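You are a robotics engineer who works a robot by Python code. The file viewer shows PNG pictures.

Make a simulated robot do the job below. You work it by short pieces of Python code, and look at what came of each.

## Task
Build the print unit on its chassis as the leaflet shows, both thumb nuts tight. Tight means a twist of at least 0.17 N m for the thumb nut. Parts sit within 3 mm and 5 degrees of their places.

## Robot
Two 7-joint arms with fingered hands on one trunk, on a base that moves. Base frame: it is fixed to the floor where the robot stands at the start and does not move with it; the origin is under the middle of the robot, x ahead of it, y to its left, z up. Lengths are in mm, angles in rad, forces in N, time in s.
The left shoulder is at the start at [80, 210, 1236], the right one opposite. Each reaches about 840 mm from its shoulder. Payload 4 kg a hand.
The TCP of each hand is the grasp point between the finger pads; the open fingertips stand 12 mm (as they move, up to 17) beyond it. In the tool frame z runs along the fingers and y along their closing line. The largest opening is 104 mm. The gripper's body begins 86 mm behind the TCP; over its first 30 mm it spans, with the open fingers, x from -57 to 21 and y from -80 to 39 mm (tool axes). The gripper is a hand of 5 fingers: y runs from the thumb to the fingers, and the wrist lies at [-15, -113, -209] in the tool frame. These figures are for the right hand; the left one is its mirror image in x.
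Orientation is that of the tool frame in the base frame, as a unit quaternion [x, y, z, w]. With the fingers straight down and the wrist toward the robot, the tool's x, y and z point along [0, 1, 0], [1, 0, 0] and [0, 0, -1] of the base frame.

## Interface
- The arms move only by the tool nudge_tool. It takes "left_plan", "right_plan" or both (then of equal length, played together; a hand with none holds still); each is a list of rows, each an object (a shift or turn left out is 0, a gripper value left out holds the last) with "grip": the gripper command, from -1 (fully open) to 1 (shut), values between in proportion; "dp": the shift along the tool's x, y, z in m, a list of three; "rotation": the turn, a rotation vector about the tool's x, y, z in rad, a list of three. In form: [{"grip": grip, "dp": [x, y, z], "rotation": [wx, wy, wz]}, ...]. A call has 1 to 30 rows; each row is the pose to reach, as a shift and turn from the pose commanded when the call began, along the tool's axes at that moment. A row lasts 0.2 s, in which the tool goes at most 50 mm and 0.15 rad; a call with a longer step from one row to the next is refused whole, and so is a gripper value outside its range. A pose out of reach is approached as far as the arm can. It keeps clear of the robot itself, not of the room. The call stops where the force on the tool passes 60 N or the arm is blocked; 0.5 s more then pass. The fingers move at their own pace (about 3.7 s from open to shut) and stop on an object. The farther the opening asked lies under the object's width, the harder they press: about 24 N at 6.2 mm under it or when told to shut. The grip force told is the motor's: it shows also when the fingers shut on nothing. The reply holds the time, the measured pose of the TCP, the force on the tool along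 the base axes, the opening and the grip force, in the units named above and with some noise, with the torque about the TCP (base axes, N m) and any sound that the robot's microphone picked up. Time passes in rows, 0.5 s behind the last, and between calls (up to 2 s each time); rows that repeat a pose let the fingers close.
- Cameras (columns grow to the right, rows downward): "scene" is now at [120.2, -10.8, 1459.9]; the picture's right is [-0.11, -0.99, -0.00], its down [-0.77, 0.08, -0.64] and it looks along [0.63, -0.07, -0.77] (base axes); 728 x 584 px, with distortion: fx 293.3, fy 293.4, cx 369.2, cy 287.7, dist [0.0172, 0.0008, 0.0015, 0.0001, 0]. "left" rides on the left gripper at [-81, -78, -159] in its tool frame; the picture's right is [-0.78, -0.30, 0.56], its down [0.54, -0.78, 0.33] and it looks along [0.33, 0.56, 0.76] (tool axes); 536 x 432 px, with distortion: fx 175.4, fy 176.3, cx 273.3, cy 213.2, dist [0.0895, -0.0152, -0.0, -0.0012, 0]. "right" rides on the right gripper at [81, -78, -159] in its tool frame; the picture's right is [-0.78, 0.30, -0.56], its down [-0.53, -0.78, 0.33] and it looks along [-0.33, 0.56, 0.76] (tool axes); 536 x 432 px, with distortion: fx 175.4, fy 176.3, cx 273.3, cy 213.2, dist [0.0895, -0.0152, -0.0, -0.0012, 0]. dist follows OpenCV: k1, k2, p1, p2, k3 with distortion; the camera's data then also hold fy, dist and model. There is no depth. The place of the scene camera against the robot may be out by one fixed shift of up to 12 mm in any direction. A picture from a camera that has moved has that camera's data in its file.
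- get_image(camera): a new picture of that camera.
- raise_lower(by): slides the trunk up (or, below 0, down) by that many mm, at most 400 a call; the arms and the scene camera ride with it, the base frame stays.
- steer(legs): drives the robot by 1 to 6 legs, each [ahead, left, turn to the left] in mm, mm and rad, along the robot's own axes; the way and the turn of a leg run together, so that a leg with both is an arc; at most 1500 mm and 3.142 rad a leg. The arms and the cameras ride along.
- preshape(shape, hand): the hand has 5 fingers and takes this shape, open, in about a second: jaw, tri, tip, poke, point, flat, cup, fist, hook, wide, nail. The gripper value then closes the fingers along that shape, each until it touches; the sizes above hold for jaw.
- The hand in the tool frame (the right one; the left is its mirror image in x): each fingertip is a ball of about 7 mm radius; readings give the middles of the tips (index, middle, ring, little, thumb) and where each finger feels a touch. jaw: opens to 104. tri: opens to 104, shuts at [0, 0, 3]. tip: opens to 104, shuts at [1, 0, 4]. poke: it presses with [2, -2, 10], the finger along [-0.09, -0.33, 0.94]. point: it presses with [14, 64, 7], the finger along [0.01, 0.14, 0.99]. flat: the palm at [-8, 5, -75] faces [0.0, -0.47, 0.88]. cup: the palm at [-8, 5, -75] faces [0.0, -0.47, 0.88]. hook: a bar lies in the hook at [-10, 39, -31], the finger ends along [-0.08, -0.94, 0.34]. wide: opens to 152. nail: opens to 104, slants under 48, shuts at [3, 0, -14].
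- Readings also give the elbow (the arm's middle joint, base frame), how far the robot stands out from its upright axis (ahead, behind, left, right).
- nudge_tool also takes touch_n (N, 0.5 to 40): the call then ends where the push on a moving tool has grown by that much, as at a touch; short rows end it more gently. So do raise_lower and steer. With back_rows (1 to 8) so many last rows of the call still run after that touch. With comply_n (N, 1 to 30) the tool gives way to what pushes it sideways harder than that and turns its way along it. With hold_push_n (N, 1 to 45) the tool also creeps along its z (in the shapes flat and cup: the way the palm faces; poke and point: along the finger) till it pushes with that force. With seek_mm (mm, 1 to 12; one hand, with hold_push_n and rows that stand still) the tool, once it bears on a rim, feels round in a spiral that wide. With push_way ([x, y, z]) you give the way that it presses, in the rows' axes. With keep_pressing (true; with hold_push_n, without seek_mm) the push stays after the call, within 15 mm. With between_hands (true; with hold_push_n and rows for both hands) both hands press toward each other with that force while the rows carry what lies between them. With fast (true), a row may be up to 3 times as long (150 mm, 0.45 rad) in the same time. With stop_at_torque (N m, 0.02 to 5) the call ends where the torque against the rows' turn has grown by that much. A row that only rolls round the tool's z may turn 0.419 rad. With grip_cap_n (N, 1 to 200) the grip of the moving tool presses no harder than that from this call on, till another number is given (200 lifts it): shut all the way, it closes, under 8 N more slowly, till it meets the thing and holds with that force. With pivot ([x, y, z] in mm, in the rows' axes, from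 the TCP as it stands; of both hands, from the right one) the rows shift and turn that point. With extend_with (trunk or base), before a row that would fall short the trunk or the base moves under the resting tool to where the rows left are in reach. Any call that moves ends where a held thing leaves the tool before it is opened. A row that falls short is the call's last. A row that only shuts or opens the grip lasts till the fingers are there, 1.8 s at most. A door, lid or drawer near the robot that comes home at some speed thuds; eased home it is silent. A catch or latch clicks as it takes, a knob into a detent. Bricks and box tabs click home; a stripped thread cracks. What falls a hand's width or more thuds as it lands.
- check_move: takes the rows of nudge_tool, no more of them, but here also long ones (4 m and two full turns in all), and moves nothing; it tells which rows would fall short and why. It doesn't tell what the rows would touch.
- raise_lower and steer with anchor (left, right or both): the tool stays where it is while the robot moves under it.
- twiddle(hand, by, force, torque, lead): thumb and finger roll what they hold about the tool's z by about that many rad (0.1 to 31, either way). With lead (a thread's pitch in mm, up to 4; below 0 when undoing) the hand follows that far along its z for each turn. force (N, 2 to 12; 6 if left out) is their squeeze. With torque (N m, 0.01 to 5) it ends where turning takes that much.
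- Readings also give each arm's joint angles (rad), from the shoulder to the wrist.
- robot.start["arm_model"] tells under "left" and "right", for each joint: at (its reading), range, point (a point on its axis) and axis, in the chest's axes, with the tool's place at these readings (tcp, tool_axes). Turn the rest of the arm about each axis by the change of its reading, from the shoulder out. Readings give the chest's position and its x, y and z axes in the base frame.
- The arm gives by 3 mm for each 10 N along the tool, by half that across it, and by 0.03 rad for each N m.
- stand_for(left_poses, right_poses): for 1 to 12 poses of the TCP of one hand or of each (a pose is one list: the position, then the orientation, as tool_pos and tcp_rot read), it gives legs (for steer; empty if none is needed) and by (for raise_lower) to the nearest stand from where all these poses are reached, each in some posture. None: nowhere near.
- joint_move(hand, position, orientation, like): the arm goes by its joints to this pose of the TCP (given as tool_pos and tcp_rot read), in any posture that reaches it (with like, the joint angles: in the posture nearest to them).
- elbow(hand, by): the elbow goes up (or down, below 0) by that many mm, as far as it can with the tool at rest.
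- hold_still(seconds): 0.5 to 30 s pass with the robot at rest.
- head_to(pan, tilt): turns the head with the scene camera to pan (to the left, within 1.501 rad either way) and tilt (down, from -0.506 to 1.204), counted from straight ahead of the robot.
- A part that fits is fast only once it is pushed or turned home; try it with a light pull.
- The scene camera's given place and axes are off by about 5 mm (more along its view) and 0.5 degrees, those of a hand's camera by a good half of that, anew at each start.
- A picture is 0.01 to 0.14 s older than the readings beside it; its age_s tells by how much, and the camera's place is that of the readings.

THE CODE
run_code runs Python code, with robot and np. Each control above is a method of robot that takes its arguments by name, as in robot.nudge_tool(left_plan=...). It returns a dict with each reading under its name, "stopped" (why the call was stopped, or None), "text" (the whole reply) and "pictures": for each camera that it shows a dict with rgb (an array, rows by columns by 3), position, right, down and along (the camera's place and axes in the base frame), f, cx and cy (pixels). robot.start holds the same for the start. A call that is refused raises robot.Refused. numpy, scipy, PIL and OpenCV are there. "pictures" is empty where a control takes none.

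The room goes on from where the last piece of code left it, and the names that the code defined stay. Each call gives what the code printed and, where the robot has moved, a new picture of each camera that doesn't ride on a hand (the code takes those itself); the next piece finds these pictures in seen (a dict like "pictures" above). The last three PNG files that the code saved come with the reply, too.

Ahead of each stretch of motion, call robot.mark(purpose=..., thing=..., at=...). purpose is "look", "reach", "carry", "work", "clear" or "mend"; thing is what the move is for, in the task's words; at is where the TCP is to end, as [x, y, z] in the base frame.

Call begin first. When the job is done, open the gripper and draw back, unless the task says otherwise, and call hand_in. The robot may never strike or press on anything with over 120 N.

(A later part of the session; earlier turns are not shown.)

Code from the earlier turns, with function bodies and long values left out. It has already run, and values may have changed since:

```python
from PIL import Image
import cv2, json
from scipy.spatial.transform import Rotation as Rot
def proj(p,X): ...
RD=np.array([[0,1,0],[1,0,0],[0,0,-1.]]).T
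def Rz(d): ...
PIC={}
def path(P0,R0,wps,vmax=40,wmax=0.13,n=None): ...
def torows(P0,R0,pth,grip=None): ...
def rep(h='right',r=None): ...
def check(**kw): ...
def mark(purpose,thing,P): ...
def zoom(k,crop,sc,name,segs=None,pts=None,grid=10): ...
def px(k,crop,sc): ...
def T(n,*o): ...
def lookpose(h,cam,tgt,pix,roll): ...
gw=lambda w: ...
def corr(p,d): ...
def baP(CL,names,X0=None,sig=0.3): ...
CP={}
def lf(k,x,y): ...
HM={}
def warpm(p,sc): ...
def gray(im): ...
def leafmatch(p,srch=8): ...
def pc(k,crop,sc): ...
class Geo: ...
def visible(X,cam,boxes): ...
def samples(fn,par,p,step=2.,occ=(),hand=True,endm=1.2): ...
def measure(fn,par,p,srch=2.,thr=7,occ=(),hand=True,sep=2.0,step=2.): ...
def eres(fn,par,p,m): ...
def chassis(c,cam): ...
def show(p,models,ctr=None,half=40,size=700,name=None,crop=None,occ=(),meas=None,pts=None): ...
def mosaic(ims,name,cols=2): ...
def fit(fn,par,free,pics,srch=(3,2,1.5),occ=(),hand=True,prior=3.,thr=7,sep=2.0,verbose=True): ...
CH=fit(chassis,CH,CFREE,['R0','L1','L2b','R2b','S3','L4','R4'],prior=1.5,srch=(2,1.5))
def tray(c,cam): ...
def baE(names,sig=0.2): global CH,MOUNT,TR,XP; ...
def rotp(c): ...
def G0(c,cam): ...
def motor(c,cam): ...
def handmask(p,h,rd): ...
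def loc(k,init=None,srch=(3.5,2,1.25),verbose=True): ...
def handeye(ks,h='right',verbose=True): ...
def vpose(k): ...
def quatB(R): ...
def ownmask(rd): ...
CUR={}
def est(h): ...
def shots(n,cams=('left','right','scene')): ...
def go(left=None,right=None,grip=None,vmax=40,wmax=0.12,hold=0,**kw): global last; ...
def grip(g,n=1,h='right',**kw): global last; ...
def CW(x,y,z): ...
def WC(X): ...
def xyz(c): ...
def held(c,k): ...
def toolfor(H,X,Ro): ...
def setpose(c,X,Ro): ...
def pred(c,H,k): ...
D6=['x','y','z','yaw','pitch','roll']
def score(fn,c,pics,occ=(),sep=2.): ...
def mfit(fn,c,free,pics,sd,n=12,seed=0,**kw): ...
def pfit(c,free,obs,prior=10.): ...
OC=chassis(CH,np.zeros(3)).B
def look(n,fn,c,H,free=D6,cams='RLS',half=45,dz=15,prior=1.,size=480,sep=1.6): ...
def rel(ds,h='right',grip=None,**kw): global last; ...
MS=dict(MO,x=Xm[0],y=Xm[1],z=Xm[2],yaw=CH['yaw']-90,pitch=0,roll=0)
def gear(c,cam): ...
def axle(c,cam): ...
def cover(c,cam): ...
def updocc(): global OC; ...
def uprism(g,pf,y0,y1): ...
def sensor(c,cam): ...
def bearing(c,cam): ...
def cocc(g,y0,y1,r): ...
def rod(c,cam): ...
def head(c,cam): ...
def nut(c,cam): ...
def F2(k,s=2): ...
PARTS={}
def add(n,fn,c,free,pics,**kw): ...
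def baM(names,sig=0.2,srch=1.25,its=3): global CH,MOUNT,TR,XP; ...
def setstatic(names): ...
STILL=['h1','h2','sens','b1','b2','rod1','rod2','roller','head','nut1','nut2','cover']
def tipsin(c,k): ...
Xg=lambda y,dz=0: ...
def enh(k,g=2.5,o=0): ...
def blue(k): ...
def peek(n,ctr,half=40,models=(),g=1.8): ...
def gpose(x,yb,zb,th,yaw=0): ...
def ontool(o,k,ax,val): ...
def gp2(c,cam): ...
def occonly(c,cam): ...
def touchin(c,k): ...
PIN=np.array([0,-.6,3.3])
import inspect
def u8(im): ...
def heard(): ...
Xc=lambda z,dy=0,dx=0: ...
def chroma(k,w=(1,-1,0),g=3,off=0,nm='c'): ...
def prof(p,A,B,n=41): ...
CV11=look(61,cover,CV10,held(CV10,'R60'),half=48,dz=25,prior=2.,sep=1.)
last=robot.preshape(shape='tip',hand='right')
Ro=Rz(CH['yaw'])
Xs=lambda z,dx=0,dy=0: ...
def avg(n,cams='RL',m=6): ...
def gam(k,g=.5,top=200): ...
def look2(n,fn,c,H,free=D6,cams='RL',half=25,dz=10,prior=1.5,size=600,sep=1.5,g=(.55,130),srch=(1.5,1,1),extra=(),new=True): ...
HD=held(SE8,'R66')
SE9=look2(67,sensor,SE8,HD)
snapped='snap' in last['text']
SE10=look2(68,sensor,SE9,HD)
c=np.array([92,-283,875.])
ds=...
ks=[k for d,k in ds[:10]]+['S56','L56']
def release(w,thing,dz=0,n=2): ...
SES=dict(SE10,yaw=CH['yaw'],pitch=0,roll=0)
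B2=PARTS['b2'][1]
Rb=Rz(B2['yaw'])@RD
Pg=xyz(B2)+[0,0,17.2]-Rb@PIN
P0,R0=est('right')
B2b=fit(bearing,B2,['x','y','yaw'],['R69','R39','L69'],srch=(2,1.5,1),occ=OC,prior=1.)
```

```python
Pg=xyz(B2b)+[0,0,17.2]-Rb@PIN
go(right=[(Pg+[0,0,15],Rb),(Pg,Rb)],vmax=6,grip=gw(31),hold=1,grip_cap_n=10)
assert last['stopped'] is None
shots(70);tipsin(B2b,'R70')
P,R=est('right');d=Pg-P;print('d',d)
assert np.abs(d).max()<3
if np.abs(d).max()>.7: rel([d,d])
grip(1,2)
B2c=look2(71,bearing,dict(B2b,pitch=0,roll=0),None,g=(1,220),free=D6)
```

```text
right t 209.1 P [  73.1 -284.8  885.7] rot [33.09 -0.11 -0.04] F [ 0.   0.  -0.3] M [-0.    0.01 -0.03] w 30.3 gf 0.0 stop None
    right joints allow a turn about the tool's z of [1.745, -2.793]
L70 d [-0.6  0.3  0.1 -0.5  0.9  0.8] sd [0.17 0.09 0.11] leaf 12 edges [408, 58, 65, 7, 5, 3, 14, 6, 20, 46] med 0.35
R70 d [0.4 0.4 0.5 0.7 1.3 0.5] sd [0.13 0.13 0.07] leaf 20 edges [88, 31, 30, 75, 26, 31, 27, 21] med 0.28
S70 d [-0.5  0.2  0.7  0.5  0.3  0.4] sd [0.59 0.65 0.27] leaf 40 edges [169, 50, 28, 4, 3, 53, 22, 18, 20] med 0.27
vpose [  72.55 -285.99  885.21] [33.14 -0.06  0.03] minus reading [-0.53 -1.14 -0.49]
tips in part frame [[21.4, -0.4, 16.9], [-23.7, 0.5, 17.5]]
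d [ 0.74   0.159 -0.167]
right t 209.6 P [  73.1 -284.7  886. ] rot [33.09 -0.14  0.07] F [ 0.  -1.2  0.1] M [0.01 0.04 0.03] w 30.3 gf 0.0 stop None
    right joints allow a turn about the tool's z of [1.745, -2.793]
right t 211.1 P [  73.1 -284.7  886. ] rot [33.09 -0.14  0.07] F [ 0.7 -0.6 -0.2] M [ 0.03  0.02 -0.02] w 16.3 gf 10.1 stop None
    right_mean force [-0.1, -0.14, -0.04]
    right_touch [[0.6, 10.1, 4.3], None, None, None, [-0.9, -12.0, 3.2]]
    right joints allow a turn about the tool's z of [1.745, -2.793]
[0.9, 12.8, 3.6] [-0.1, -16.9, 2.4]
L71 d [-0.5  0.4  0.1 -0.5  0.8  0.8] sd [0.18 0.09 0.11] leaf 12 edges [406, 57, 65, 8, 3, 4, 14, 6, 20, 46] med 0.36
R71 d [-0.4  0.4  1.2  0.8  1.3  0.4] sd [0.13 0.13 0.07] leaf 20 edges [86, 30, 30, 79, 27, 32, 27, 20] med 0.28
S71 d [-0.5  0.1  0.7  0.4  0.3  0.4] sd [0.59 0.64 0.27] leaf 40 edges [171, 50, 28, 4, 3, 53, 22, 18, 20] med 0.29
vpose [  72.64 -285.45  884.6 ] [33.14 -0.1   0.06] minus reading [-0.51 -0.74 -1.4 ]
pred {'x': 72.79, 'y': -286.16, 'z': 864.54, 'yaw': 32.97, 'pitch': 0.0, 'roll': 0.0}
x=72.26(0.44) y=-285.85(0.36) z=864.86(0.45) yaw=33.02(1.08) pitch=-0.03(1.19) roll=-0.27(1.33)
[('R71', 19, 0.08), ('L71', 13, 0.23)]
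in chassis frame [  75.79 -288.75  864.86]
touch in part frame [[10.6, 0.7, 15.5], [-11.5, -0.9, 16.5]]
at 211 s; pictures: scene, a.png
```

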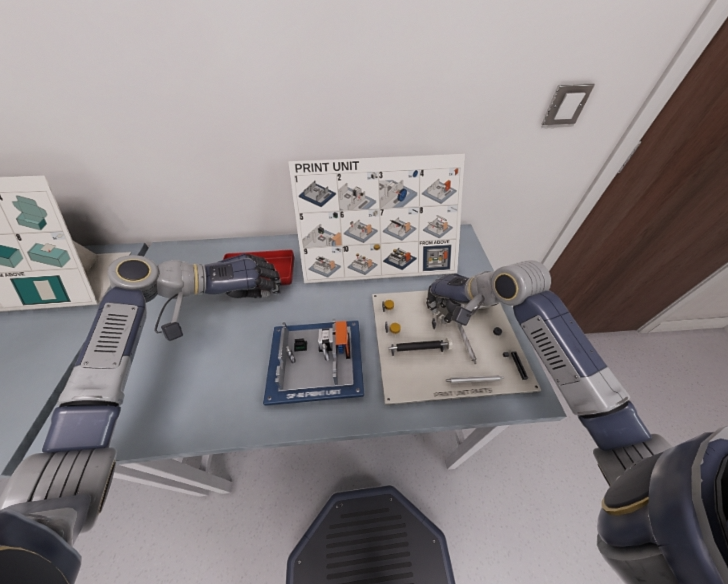

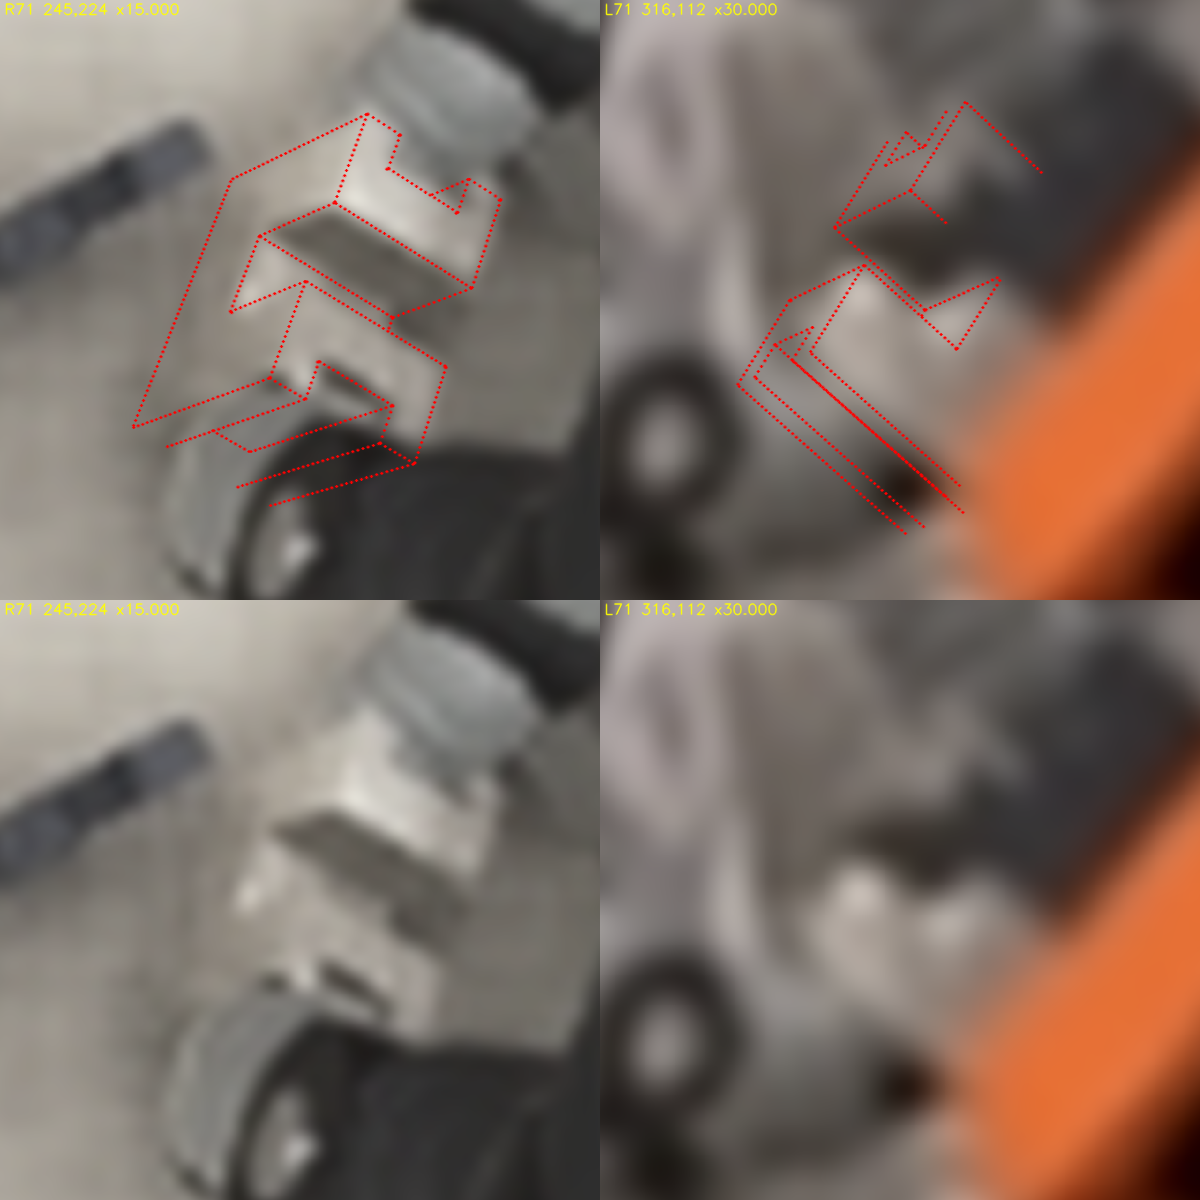

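```python
HD=held(B2c,'R71');Ro=Rz(CH['yaw'])
XbL=lambda z,dx=0,dy=0:CW(-26.43+dx,69.03+dy,z);XbR=lambda z,dx=0,dy=0:CW(-26.43+dx,-41.2+dy,z)
P0,R0=est('right')
wps=[(P0+[0,0,10],R0),(P0+[0,3,40],R0),toolfor(HD,CW(10,-130,948),Rz(12)),toolfor(HD,CW(-32,45,948),Ro),toolfor(HD,XbL(930),Ro),toolfor(HD,XbL(917),Ro)]
check(right=wps)
mark('carry','bearing',toolfor(HD,XbL(906),Ro)[0])
go(right=wps,vmax=22,hold=1)
B2d=look2(72,bearing,B2c,HD,g=(.8,200),extra=[(chassis,CH)])
```

```text
every row is in reach
right fingertips at the last pose, as now bent (base frame): [[695.0, 192.0, 931.0], [676.0, 190.0, 989.0], [666.0, 175.0, 996.0], [661.0, 165.0, 1002.0], [666.0, 202.0, 932.0]]
right t 216.5 P [-24.4  72.  936.9] rot [-0.59 -0.17  0.44] F [ 0.5 -0.   0.2] M [ 0.02  0.01 -0.02] w 16.2 gf 10.6 stop None
    right_touch [[1.3, 10.1, 4.4], None, None, None, [0.7, -12.3, 3.2]]
    right joints allow a turn about the tool's z of [0.349, -3.491]
L72 d [ 0.8 -0.  -0.5 -0.   0.1 -0.3] sd [0.2  0.13 0.12] leaf 12 edges [301, 38, 29, 8, 3, 6, 19] med 0.39
R72 d [-1.7 -0.9  0.5 -0.8  2.3 -0.4] sd [0.19 0.34 0.2 ] leaf 31 edges [77, 20, 1] med 0.22
S72 d [-0.5 -0.1  0.6  0.2  0.3  0.7] sd [0.82 0.74 0.38] leaf 40 edges [2, 40, 3, 3, 6, 23, 23, 8, 4] med 0.15
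vpose [-23.51  74.56 935.96] [-0.7  -0.12  0.38] minus reading [ 0.85  2.53 -0.94]
pred {'x': -24.04, 'y': 74.56, 'z': 916.22, 'yaw': -0.82, 'pitch': -0.03, 'roll': 0.12}
x=-24.40(0.09) y=75.08(0.16) z=917.12(0.14) yaw=-0.85(0.39) pitch=1.41(0.31) roll=0.32(0.46)
[('R72', 23, 0.12), ('L72', 118, 0.24)]
in chassis frame [-25.25  70.98 917.12]
touch in part frame [[10.6, 0.9, 14.7], [-11.8, 0.3, 15.3]]
at 217 s; pictures: scene, a.png
```

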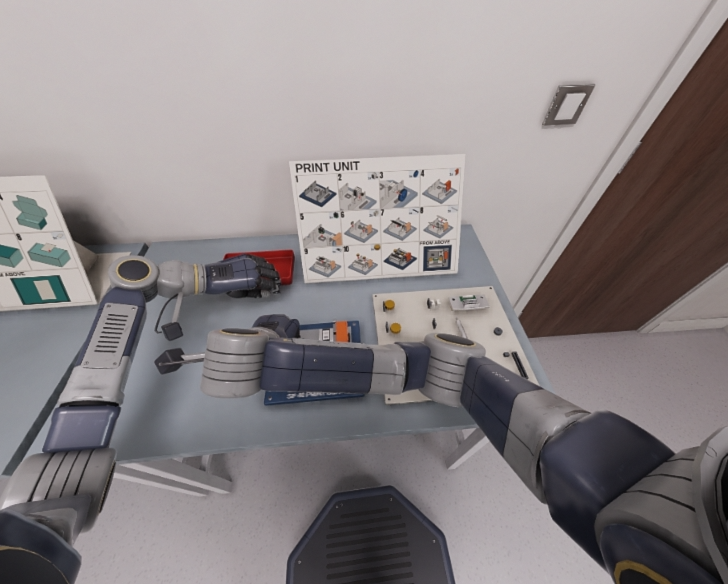

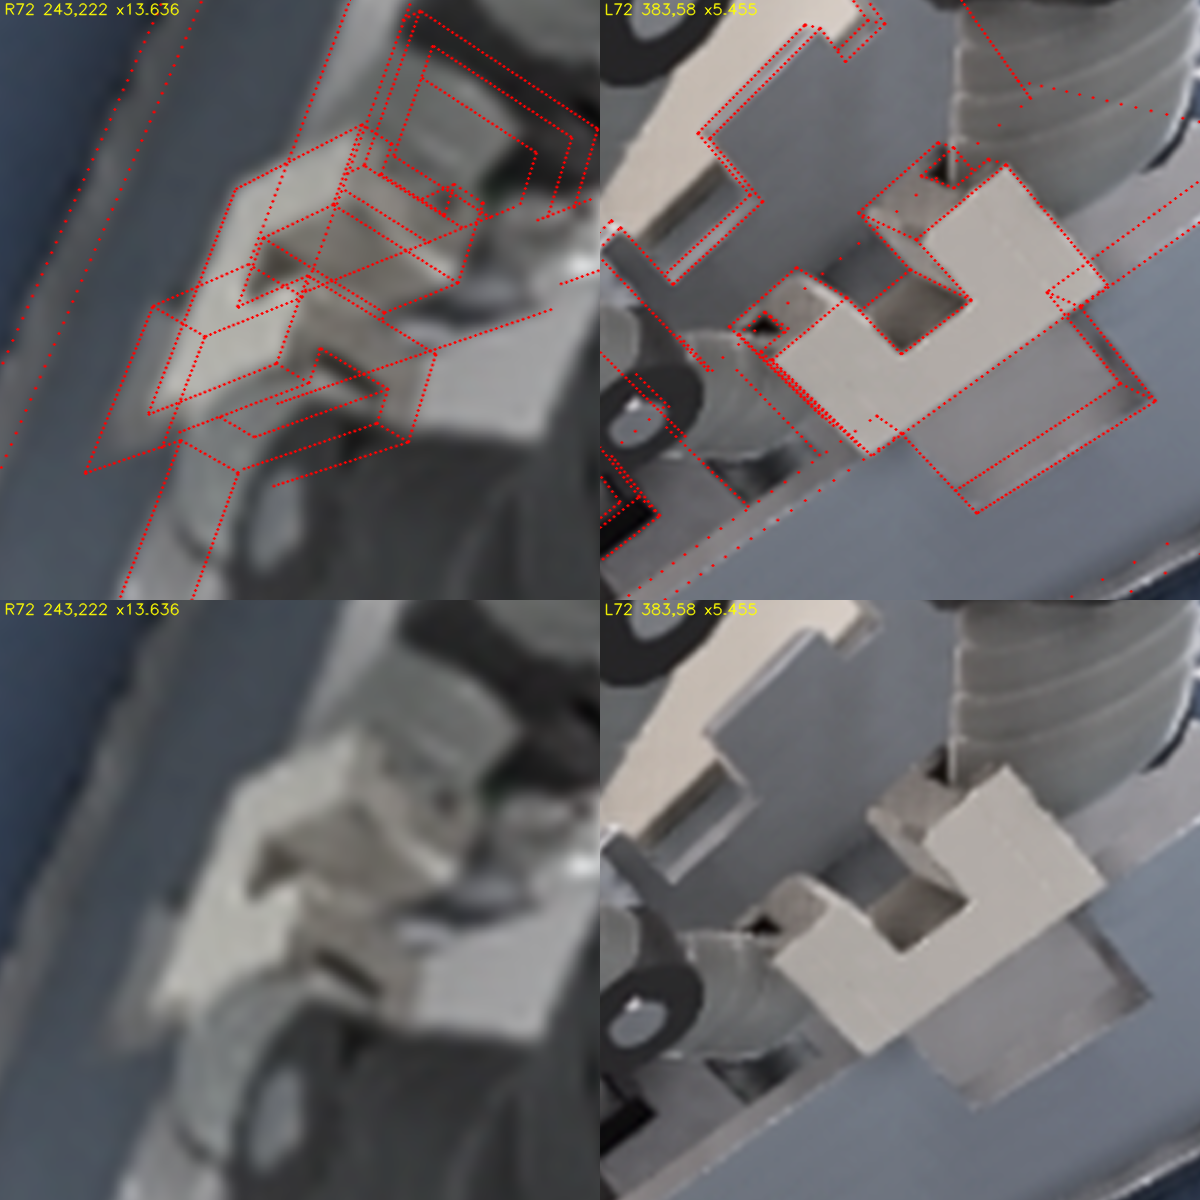

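```python
p=CP['R72'];im=show(gam('R72',.8,200),[(chassis,CH),(motor,MS),(sensor,SES),(cover,CV11)],crop=(100,100,436,432),size=1000,occ=OC)
m=cv2.resize(p['hm'][100:432,100:436],im.shape[1::-1],interpolation=0);im[m>0]=im[m>0]*.6+np.array([0,80,0]);Image.fromarray(im).save('a.png')
```

```text
at 217 s; pictures: a.png
```

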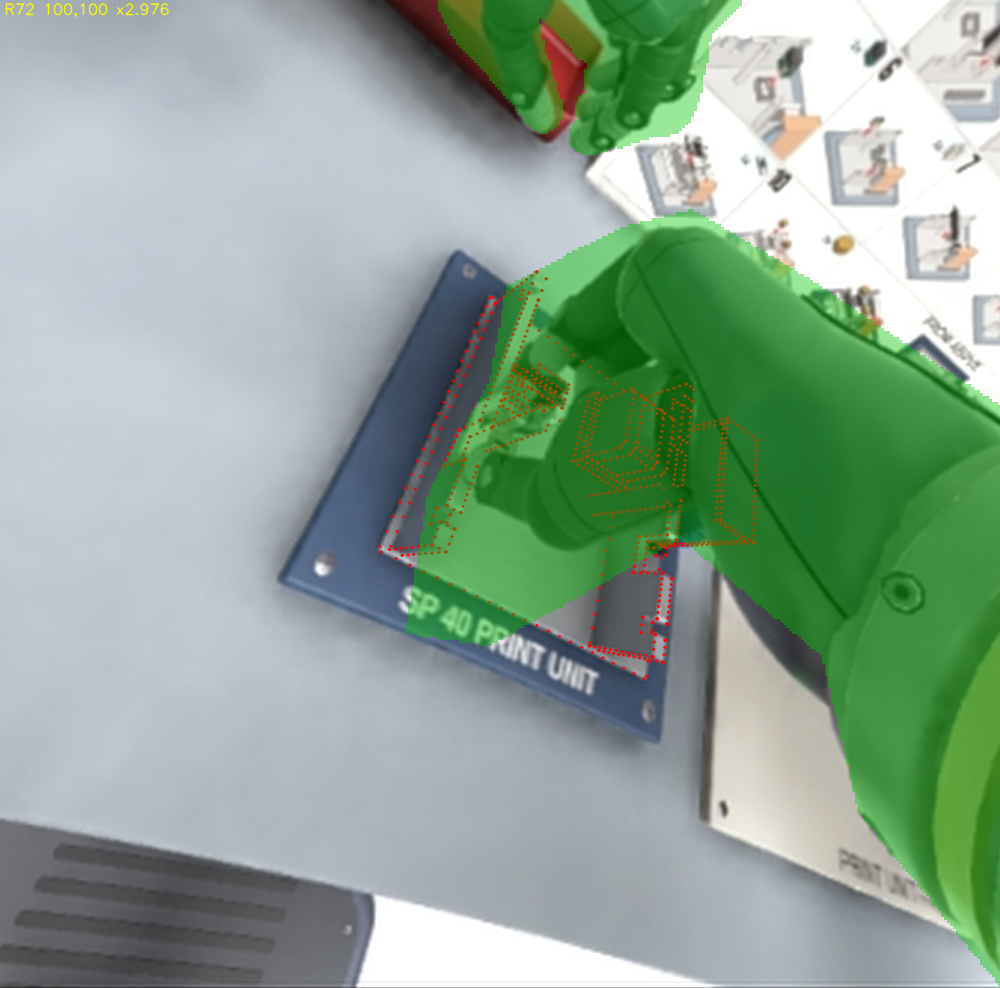

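```python
def partmask(p,fn,c,grow=2):
    S=fn(c,p['position']).segs().reshape(-1,3);m=np.zeros(p['rgb'].shape[:2],np.uint8)
    uv=proj(p,S);uv=uv[uv[:,0]>-5000]
    cv2.fillConvexPoly(m,cv2.convexHull(np.int32(uv.round())),1);return cv2.dilate(m,np.ones((2*grow+1,2*grow+1),np.uint8))
def reloc(n,fn=None,c=None):
    k='R%s'%n;old=HM['right'];om=ownmask(PIC[k]['rd']);m=cv2.dilate(om,np.ones((3,3),np.uint8))
    if fn is not None: m|=partmask(CP[k],fn,c)
    HM['right']=m
    try: loc(k,init=CP[k]['d'],srch=(1.5,1.25,1.))
    finally: HM['right']=old
    CP[k]['mask']=om;P,R=vpose(k)
    if PIC[k]['rd']['clock']==last['clock']: CUR['right']=(last['clock'],P,R)
    print('vpose',P.round(2),Rot.from_matrix(R@RD.T).as_euler('zyx',degrees=True).round(2))
def look2(n,fn,c,H,free=D6,cams='RL',half=25,dz=10,prior=1.5,size=600,sep=1.5,g=(.8,200),srch=(1.5,1,1),extra=(),new=True):
    if new: shots(n)
    reloc(n,fn,pred(c,H,'R%s'%n) if H is not None else c)
    for k in('S','L'): CP[k+str(n)]['mask']=None
    ks=[gam(x+str(n),*g) for x in cams]
    c2=pred(c,H,'R%s'%n) if H is not None else c;print('pred',{k:round(float(c2.get(k,0)),2) for k in D6})
    c3=fit(fn,c2,free,ks,srch=srch,sep=sep,occ=OC,prior=prior);print('in chassis frame',WC(xyz(c3)).round(2))
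    if any(last.get('right_touch') or []): touchin(c3,'R%s'%n)
    mosaic([show(k,ms,xyz(c3)+[0,0,dz],half,size if len(ks)<3 else 480,occ=OC) for ms in([(fn,c3)]+list(extra),[]) for k in ks],'a.png',len(ks))
    return c3
B2e=look2(72,bearing,B2d,None,new=False,free=D6+['L','w','h','s','d'])
print({k:round(float(v),2) for k,v in CH.items()})
```

```text
R72 d [-1.6 -0.7  0.5 -0.5  2.2 -0.6] sd [0.17 0.25 0.19] leaf 30 edges [132, 20, 1] med 0.23
vpose [-23.63  74.46 935.92] [-0.68 -0.13  0.38]
pred {'x': -24.4, 'y': 75.08, 'z': 917.12, 'yaw': -0.85, 'pitch': 1.41, 'roll': 0.32}
x=-24.29(0.07) y=75.18(0.18) z=917.27(0.15) yaw=-0.87(0.38) pitch=1.03(0.26) roll=1.12(0.65) L=22.22(0.09) w=12.71(0.26) h=19.91(0.17) s=6.67(0.10) d=9.05(0.14)
[('R72', 23, 0.14), ('L72', 116, 0.1)]
in chassis frame [-25.15  71.08 917.27]
touch in part frame [[10.5, 0.9, 14.5], [-11.9, 0.3, 15.2]]
{'x': -0.01, 'y': 3.8, 'yaw': -0.7, 'px': 69.54, 'py': 76.25, 'zf': 873.16, 'zb': 871.0, 'zw': 913.02, 'wx': 67.57, 'ro': -44.23, 'ri': -38.16, 'li': 65.97, 'lo': 72.05, 'b0': -34.96, 'b1': -17.91, 'bz': 894.97, 'n0': -59.5, 'n1': -53.51, 'f0': 53.41, 'f1': 59.45, 'nz': 904.67, 'fz': 904.97, 'm0': 26.59, 'm1': 33.56, 'mz': 886.46, 'mx0': 9.26, 'mx1': 51.48, 'my0': -41.13, 'my1': -4.31, 'zs': 880.22, 'th': 3.02, 'sx0': 15.23, 'sx1': 36.28, 'sy0': 22.43, 'sy1': 49.58, 'cx0': -12.85, 'cx1': 48.16, 'cy0': -72.37, 'cy1': -63.08, 'zc': 880.37, 'sx': -7.34, 'syr': -22.01, 'syl': 49.89, 'sr': 4.87, 'sr2': 3.02, 'sz': 923.0, 'ax': 8.0, 'az': 909.4, 'ar': 2.3, 'bx0': -90.0, 'bx1': 87.0, 'by0': -92.0, 'by1': 102.0}
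at 217 s; pictures: a.png
```

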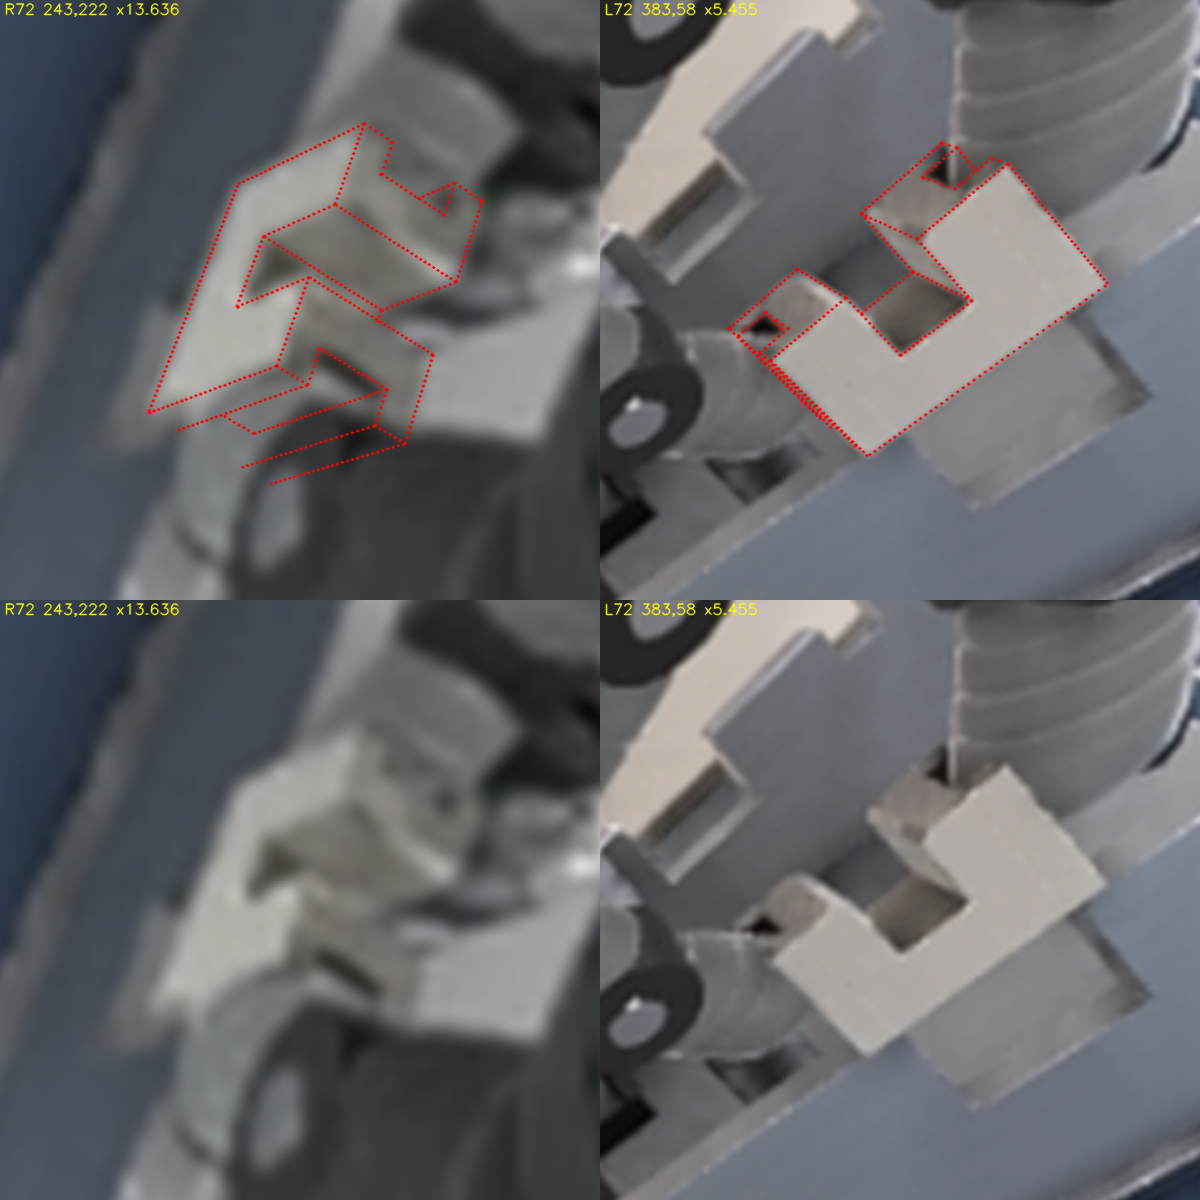

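```python
HD=held(dict(B2e,roll=.5),'R72')
go(right=[toolfor(HD,XbL(915),Ro)],vmax=2,wmax=.03,hold=1)
B2f=look2(73,bearing,B2e,HD)
```

```text
right t 217.4 P [-25.   70.8 934.8] rot [-0.6  -1.04 -0.31] F [ 0.4 -0.1  0.1] M [ 0.    0.05 -0.02] w 16.2 gf 10.1 stop None
    right_touch [[1.4, 10.4, 3.5], None, None, None, [1.7, -11.9, 2.9]]
    right joints allow a turn about the tool's z of [0.349, -4.014]
L73 d [ 0.8 -0.  -0.6  0.1  0.2 -0. ] sd [0.2  0.13 0.12] leaf 12 edges [310, 39, 27, 8, 3, 7, 20] med 0.36
R73 d [-0.6 -1.2  1.1 -0.5  1.5 -0.2] sd [0.18 0.31 0.19] leaf 31 edges [78, 21] med 0.2
S73 d [-0.4 -0.1  0.6  0.2  0.2  0.5] sd [0.77 0.73 0.38] leaf 40 edges [7, 40, 3, 4, 5, 22, 23, 8, 7] med 0.17
vpose [-24.88  72.14 933.69] [-0.69 -1.04 -0.34] minus reading [ 0.11  1.3  -1.11]
R73 d [-0.5 -1.   1.1 -0.2  1.4 -0.3] sd [0.16 0.24 0.18] leaf 32 edges [130, 21] med 0.2
vpose [-24.95  72.05 933.65] [-0.68 -1.05 -0.33]
pred {'x': -25.32, 'y': 72.54, 'z': 914.98, 'yaw': -0.88, 'pitch': 0.1, 'roll': -0.2}
x=-25.45(0.07) y=72.56(0.16) z=915.24(0.12) yaw=-1.14(0.35) pitch=0.25(0.26) roll=0.45(0.38)
[('R73', 22, 0.11), ('L73', 110, 0.12)]
in chassis frame [-26.28  68.45 915.24]
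touch in part frame [[10.9, 1.1, 15.1], [-11.4, 1.2, 15.2]]
at 217 s; pictures: scene, a.png
```

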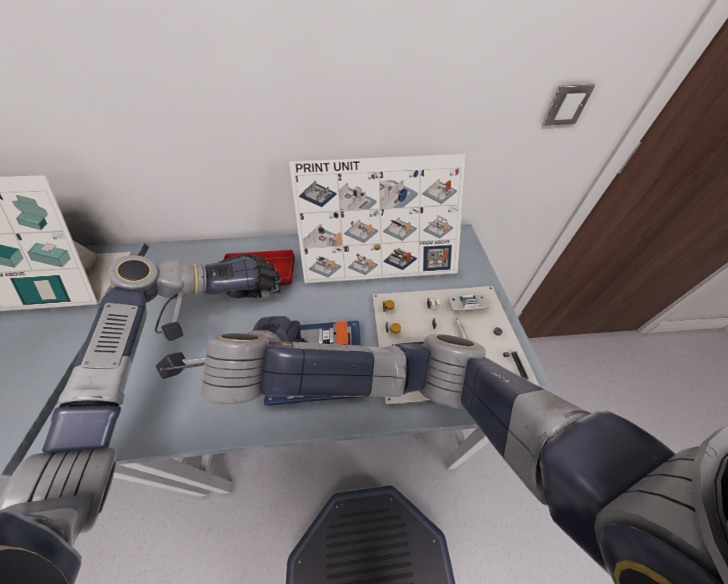

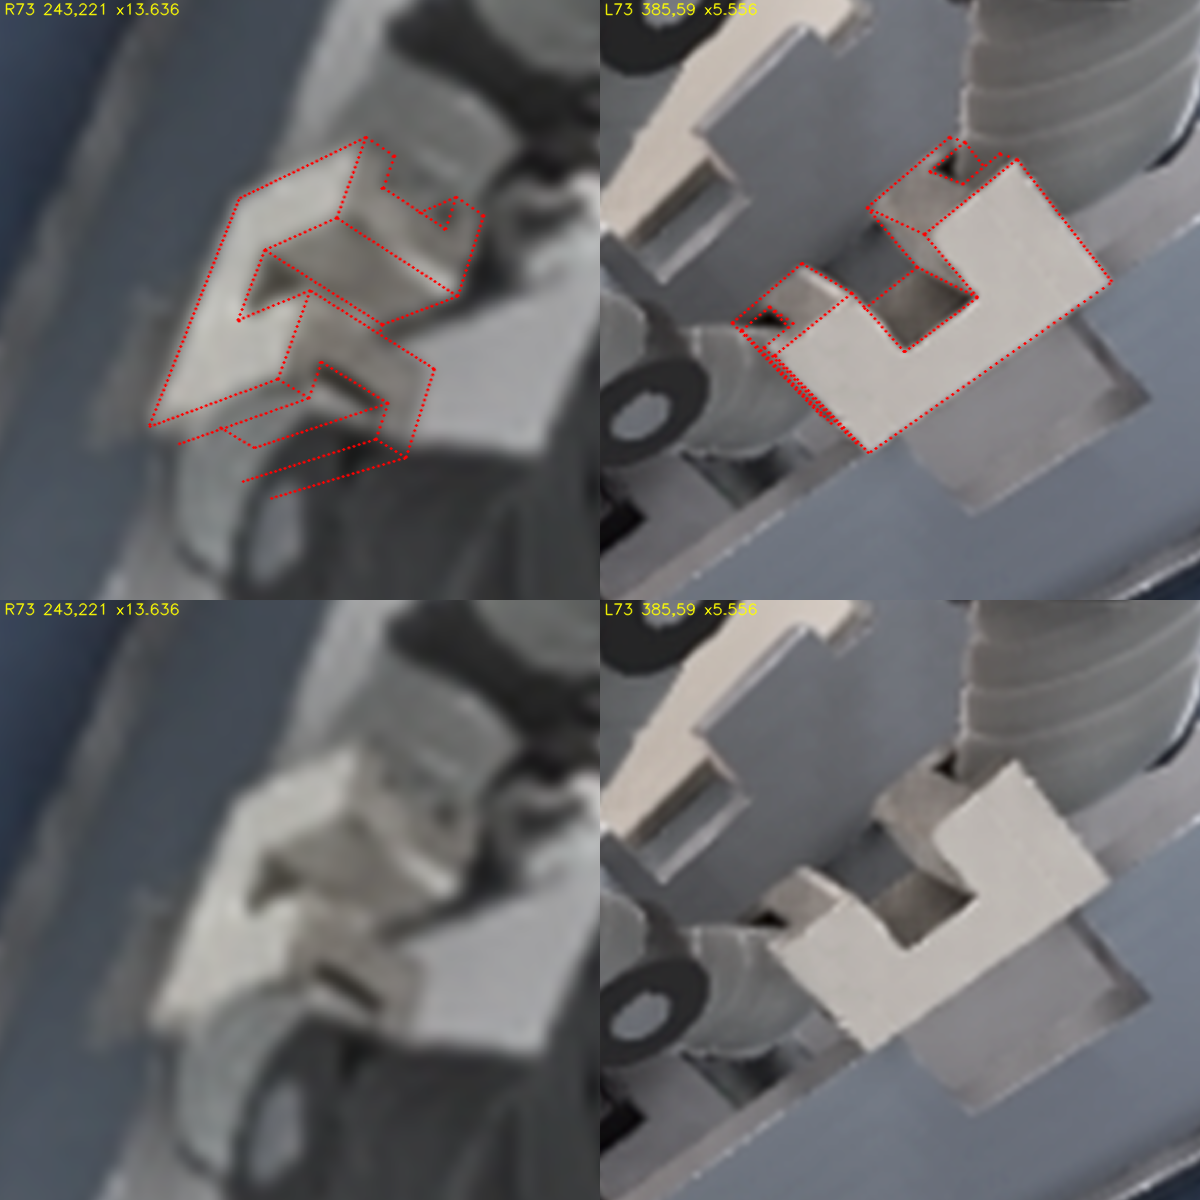

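```python
HD=held(B2f,'R73')
go(right=[toolfor(HD,XbL(914.2),Ro),toolfor(HD,XbL(908),Ro)],vmax=.7,wmax=.01,touch_n=3);heard()
B2g=look2(74,bearing,B2f,HD)
```

```text
right t 220.4 P [-25.3  71.1 929.5] rot [-0.29 -1.5  -1.05] F [ 0.2  0.5 -0.3] M [ 0.02 -0.    0.  ] w 15.7 gf 10.2 stop stopped in row 12 (right hand): the force on the tool changed by as much as was asked; the commanded pose now lies on the row's line, as far along as the tool got
    right_touch [[1.1, 9.7, 3.3], None, None, None, [-0.3, -13.6, 3.1]]
    right joints allow a turn about the tool's z of [0.349, -3.665]
    stopped in row 12 (right hand) the force on the tool changed by as much as was asked; the commanded pose now lies on the row's line, as far along as the tool got
sound: []
L74 d [ 1.   0.  -0.5  0.1 -0.1 -0.3] sd [0.21 0.14 0.13] leaf 12 edges [275, 35, 17, 8, 2, 8, 19, 1] med 0.36
R74 d [ 0.   0.4 -0.8 -1.7  1.5 -0.4] sd [0.19 0.31 0.2 ] leaf 31 edges [81, 21] med 0.23
S74 d [-0.2 -0.   0.5  0.3 -0.2  0.3] sd [0.71 0.74 0.38] leaf 40 edges [12, 41, 3, 5, 4, 21, 23, 14, 11] med 0.19
vpose [-25.26  72.73 927.33] [-0.24 -1.3  -1.01] minus reading [ 0.06  1.59 -2.17]
R74 d [-0.   0.5 -0.8 -1.5  1.6 -0.6] sd [0.17 0.25 0.2 ] leaf 31 edges [131, 21] med 0.24
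vpose [-25.34  72.66 927.26] [-0.22 -1.31 -1.02]
pred {'x': -25.76, 'y': 72.94, 'z': 908.84, 'yaw': -0.68, 'pitch': -0.02, 'roll': -0.24}
x=-25.86(0.08) y=73.00(0.16) z=908.75(0.13) yaw=0.15(0.35) pitch=-1.54(0.26) roll=0.65(0.36)
[('R74', 27, 0.15), ('L74', 107, 0.1)]
in chassis frame [-26.69  68.88 908.75]
touch in part frame [[10.7, 0.8, 15.1], [-12.6, -0.4, 15.5]]
at 220 s; pictures: scene, a.png
```

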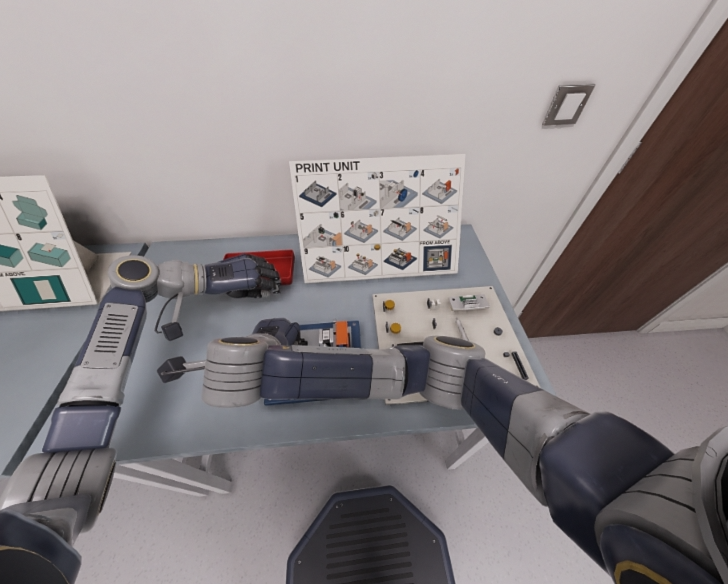

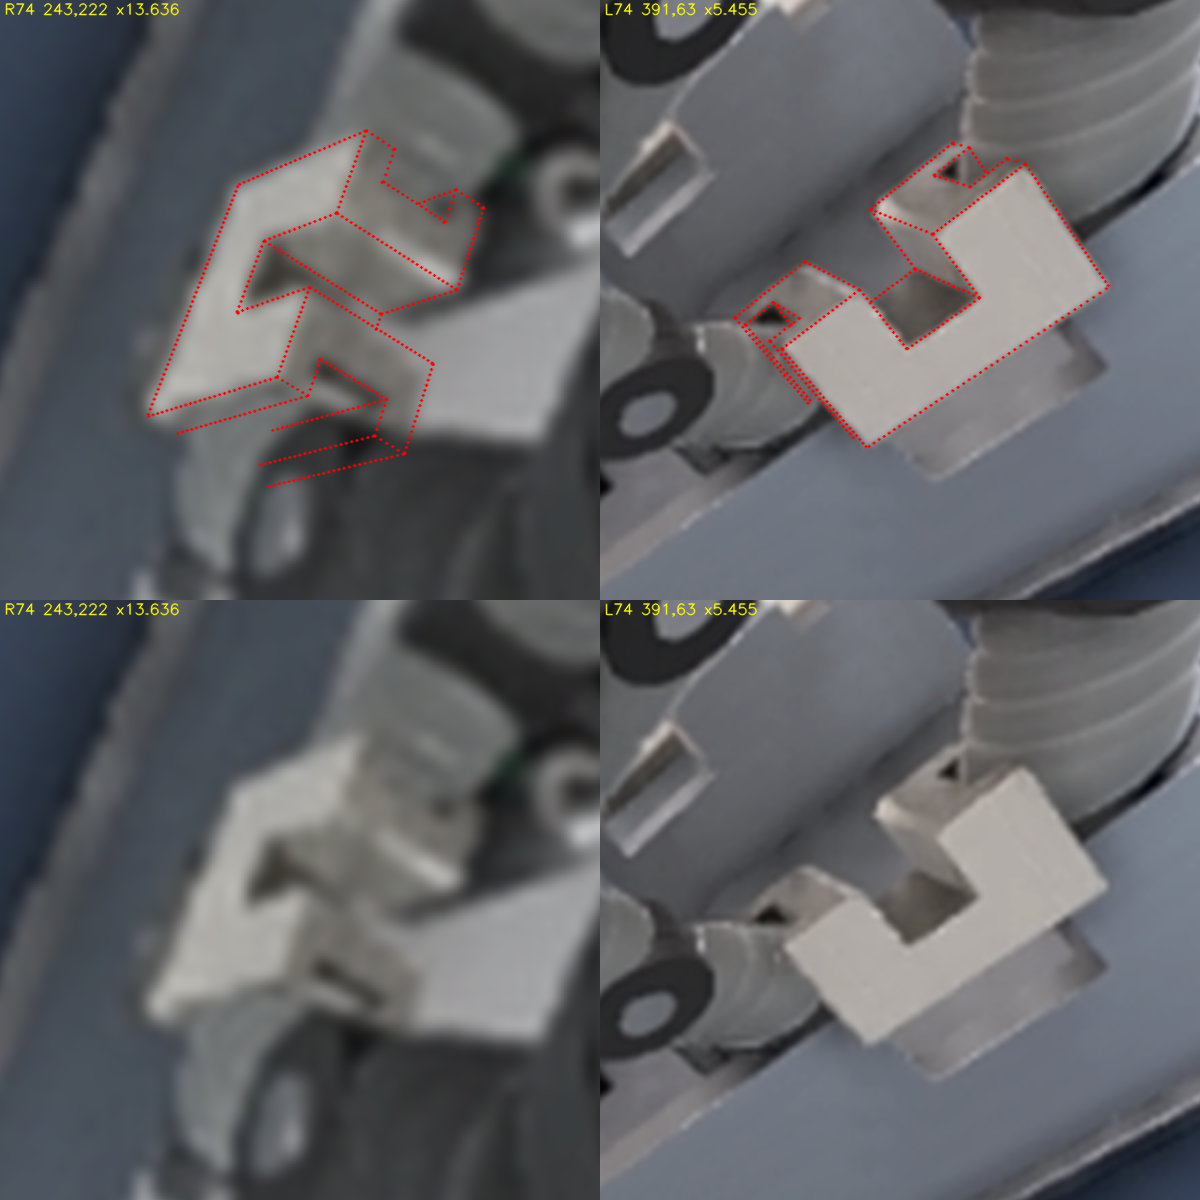

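```python
rel([[0,0,.5]]*3,grip=gw(26));heard()
shots(75)
c=mfit(bearing,dict(B2g,z=899,pitch=0,roll=0,yaw=CH['yaw']),['z'],[gam('L75',.8,200),gam('R75',.8,200)],[4],occ=OC)
B2h=look2(75,bearing,c,None,new=False)
```

```text
right t 221.8 P [-25.5  71.1 929.5] rot [-0.29 -1.48 -0.89] F [ 0.4 -0.6 -0.6] M [ 0.   -0.01  0.01] w 24.8 gf 0.0 stop None
    right_mean force [-0.02, 0.15, 0.42]
    right joints allow a turn about the tool's z of [0.349, -3.665]
sound: []
L75 d [ 0.8  0.2 -0.5  0.5  0.1 -0.6] sd [0.21 0.14 0.13] leaf 12 edges [267, 38, 20, 8, 2, 9, 19, 1] med 0.41
R75 d [ 0.1  0.4 -0.9 -1.6  1.7 -0.1] sd [0.19 0.31 0.2 ] leaf 31 edges [78, 21] med 0.24
S75 d [-0.2 -0.   0.6  0.2 -0.1  0.5] sd [0.71 0.73 0.38] leaf 40 edges [11, 41, 3, 5, 4, 22, 23, 14, 11] med 0.17
vpose [-25.42  72.79 927.48] [-0.22 -1.33 -1.  ] minus reading [ 0.09  1.72 -2.02]
82.7 [895.26]
31.3 [897.27]
31.3 [897.26]
z=895.25(0.05)
[('L75', 118, 0.29), ('R75', 32, 0.18)]
R75 d [ 0.1  0.7 -0.9 -1.   1.7 -0.5] sd [0.17 0.23 0.19] leaf 31 edges [128, 21] med 0.23
vpose [-25.56  72.64 927.35] [-0.19 -1.35 -1.  ]
pred {'x': -25.86, 'y': 73.0, 'z': 895.25, 'yaw': -0.7, 'pitch': 0.0, 'roll': 0.0}
x=-25.40(0.08) y=73.03(0.15) z=895.12(0.14) yaw=-0.17(0.36) pitch=-0.14(0.27) roll=0.79(0.36)
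[('R75', 36, 0.14), ('L75', 121, 0.12)]
in chassis frame [-26.23  68.91 895.12]
at 222 s; pictures: scene, a.png
```

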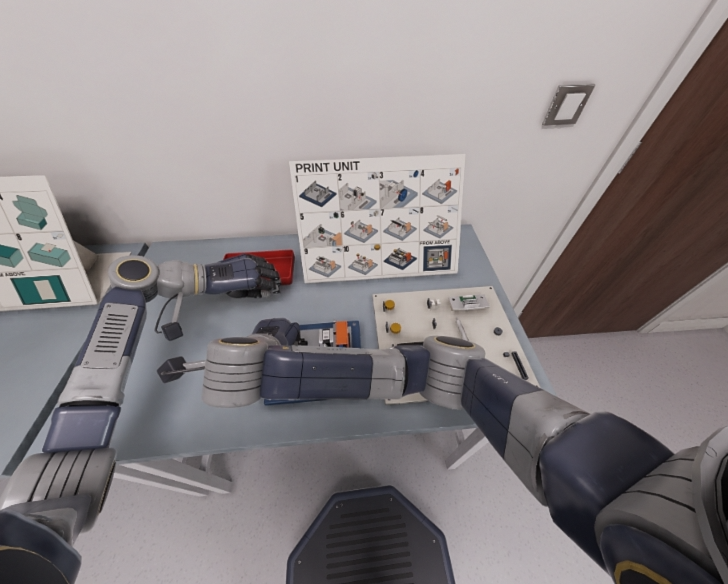

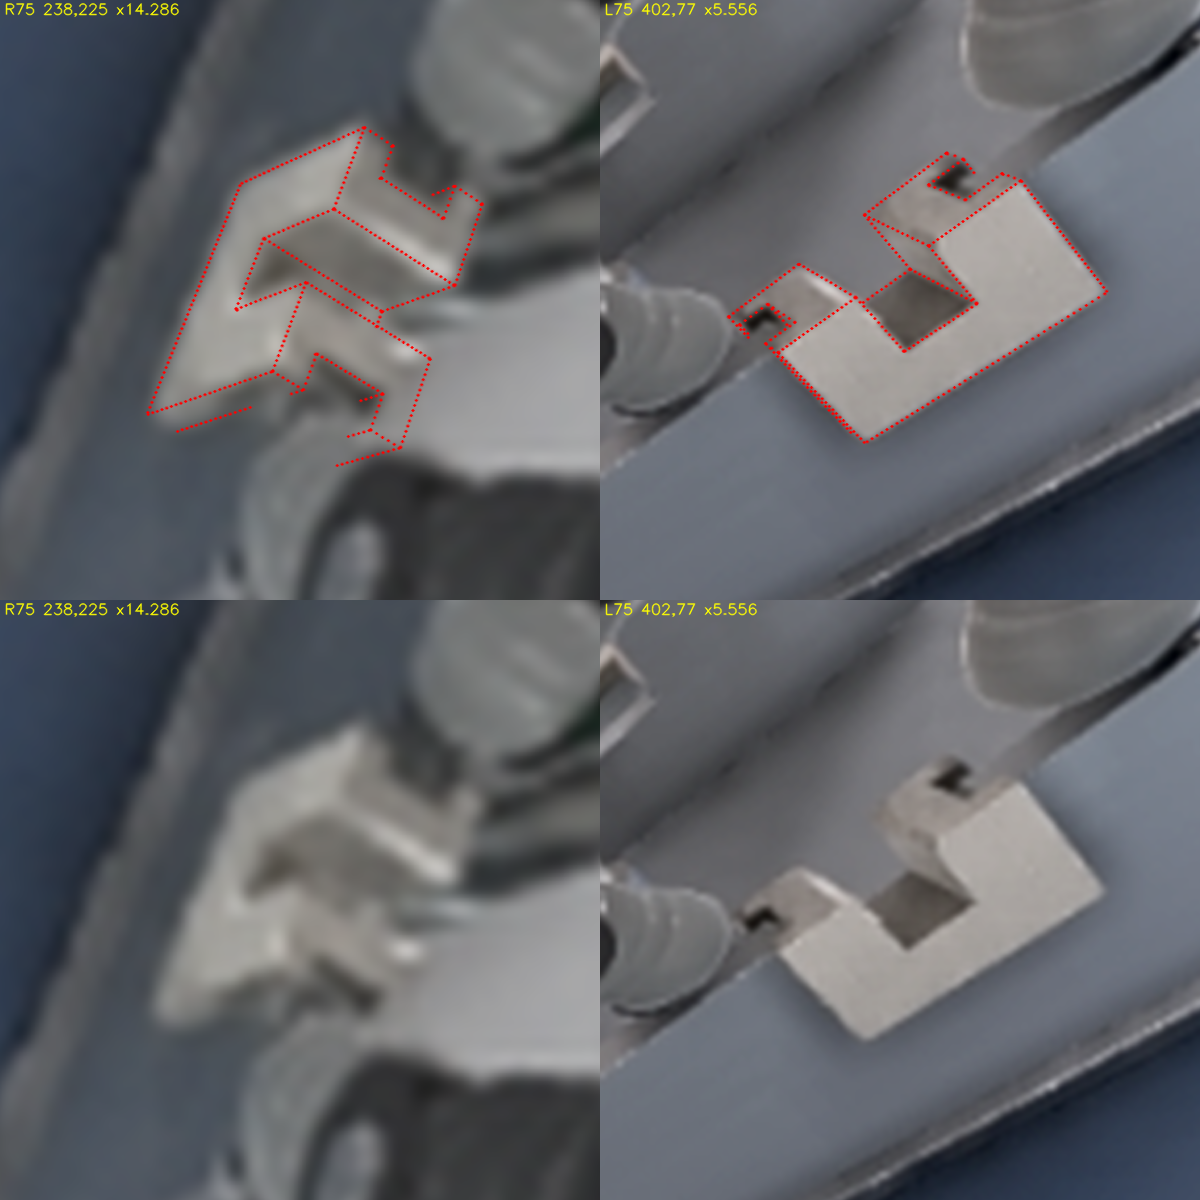

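```python
P0,R0=est('right');mark('work','bearing',P0+[0,0,1])
rel([[0,0,3],[0,0,5],[0,0,5],[0,0,5]],grip=1)
print(last['right_fingertips'])
rel([[0,0,-.9*i] for i in range(1,13)],touch_n=10);heard()
print(last['right_fingertips'])
B2i=look2(76,bearing,B2h,None)
```

```text
right t 223.0 P [-25.6  72.  933.6] rot [-0.29 -1.48 -0.89] F [ 0.9 -0.1 -0.5] M [ 0.   -0.01  0.03] w 0.1 gf 0.1 stop None
    right_mean force [0.03, -0.37, 0.26]
    right joints allow a turn about the tool's z of [0.349, -3.665]
[[2.4, 4.2, 4.1], [-9.0, -4.7, -46.7], [-24.9, -7.0, -54.8], [-35.6, -8.9, -61.3], [-0.1, -9.6, 3.5]]
right t 225.9 P [-26.1  72.1 930.4] rot [-0.13 -1.54 -0.79] F [0.  0.4 1.6] M [-0.01  0.02 -0.02] w 0.1 gf 6.1 stop stopped in row 12 (right hand): the force on the tool changed by as much as was asked; the commanded pose now lies on the row's line, as far along as the tool got
    right joints allow a turn about the tool's z of [0.349, -3.665]
    stopped in row 12 (right hand) the force on the tool changed by as much as was asked; the commanded pose now lies on the row's line, as far along as the tool got
sound: []
[[2.0, 3.1, 3.7], [-9.7, -2.7, -54.0], [-24.9, -6.9, -61.3], [-37.0, -7.2, -67.0], [-1.1, -6.8, 3.2]]
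L76 d [ 1.  -0.  -0.3 -0.2 -0.1  0. ] sd [0.21 0.16 0.14] leaf 12 edges [227, 31, 22, 8, 1, 9, 19, 3] med 0.38
R76 d [-0.  -0.8 -0.2 -0.8  0.6  0.3] sd [0.18 0.31 0.19] leaf 31 edges [81, 21] med 0.21
S76 d [-0.3 -0.1  0.6  0.2  0.   0.5] sd [0.71 0.73 0.37] leaf 40 edges [12, 41, 3, 4, 4, 21, 23, 16, 11] med 0.18
vpose [-25.61  73.48 928.37] [-0.16 -1.42 -0.83] minus reading [ 0.5   1.35 -2.03]
R76 d [-0.  -0.7 -0.2 -0.5  0.6  0.2] sd [0.17 0.24 0.19] leaf 31 edges [133, 21, 1] med 0.22
vpose [-25.68  73.41 928.34] [-0.15 -1.42 -0.83]
pred {'x': -25.4, 'y': 73.03, 'z': 895.12, 'yaw': -0.17, 'pitch': -0.14, 'roll': 0.79}
x=-25.85(0.09) y=73.25(0.15) z=895.42(0.15) yaw=-0.28(0.47) pitch=-0.24(0.30) roll=1.62(0.35)
[('R76', 21, 0.09), ('L76', 107, 0.13)]
in chassis frame [-26.68  69.12 895.42]
at 226 s; pictures: scene, a.png
```

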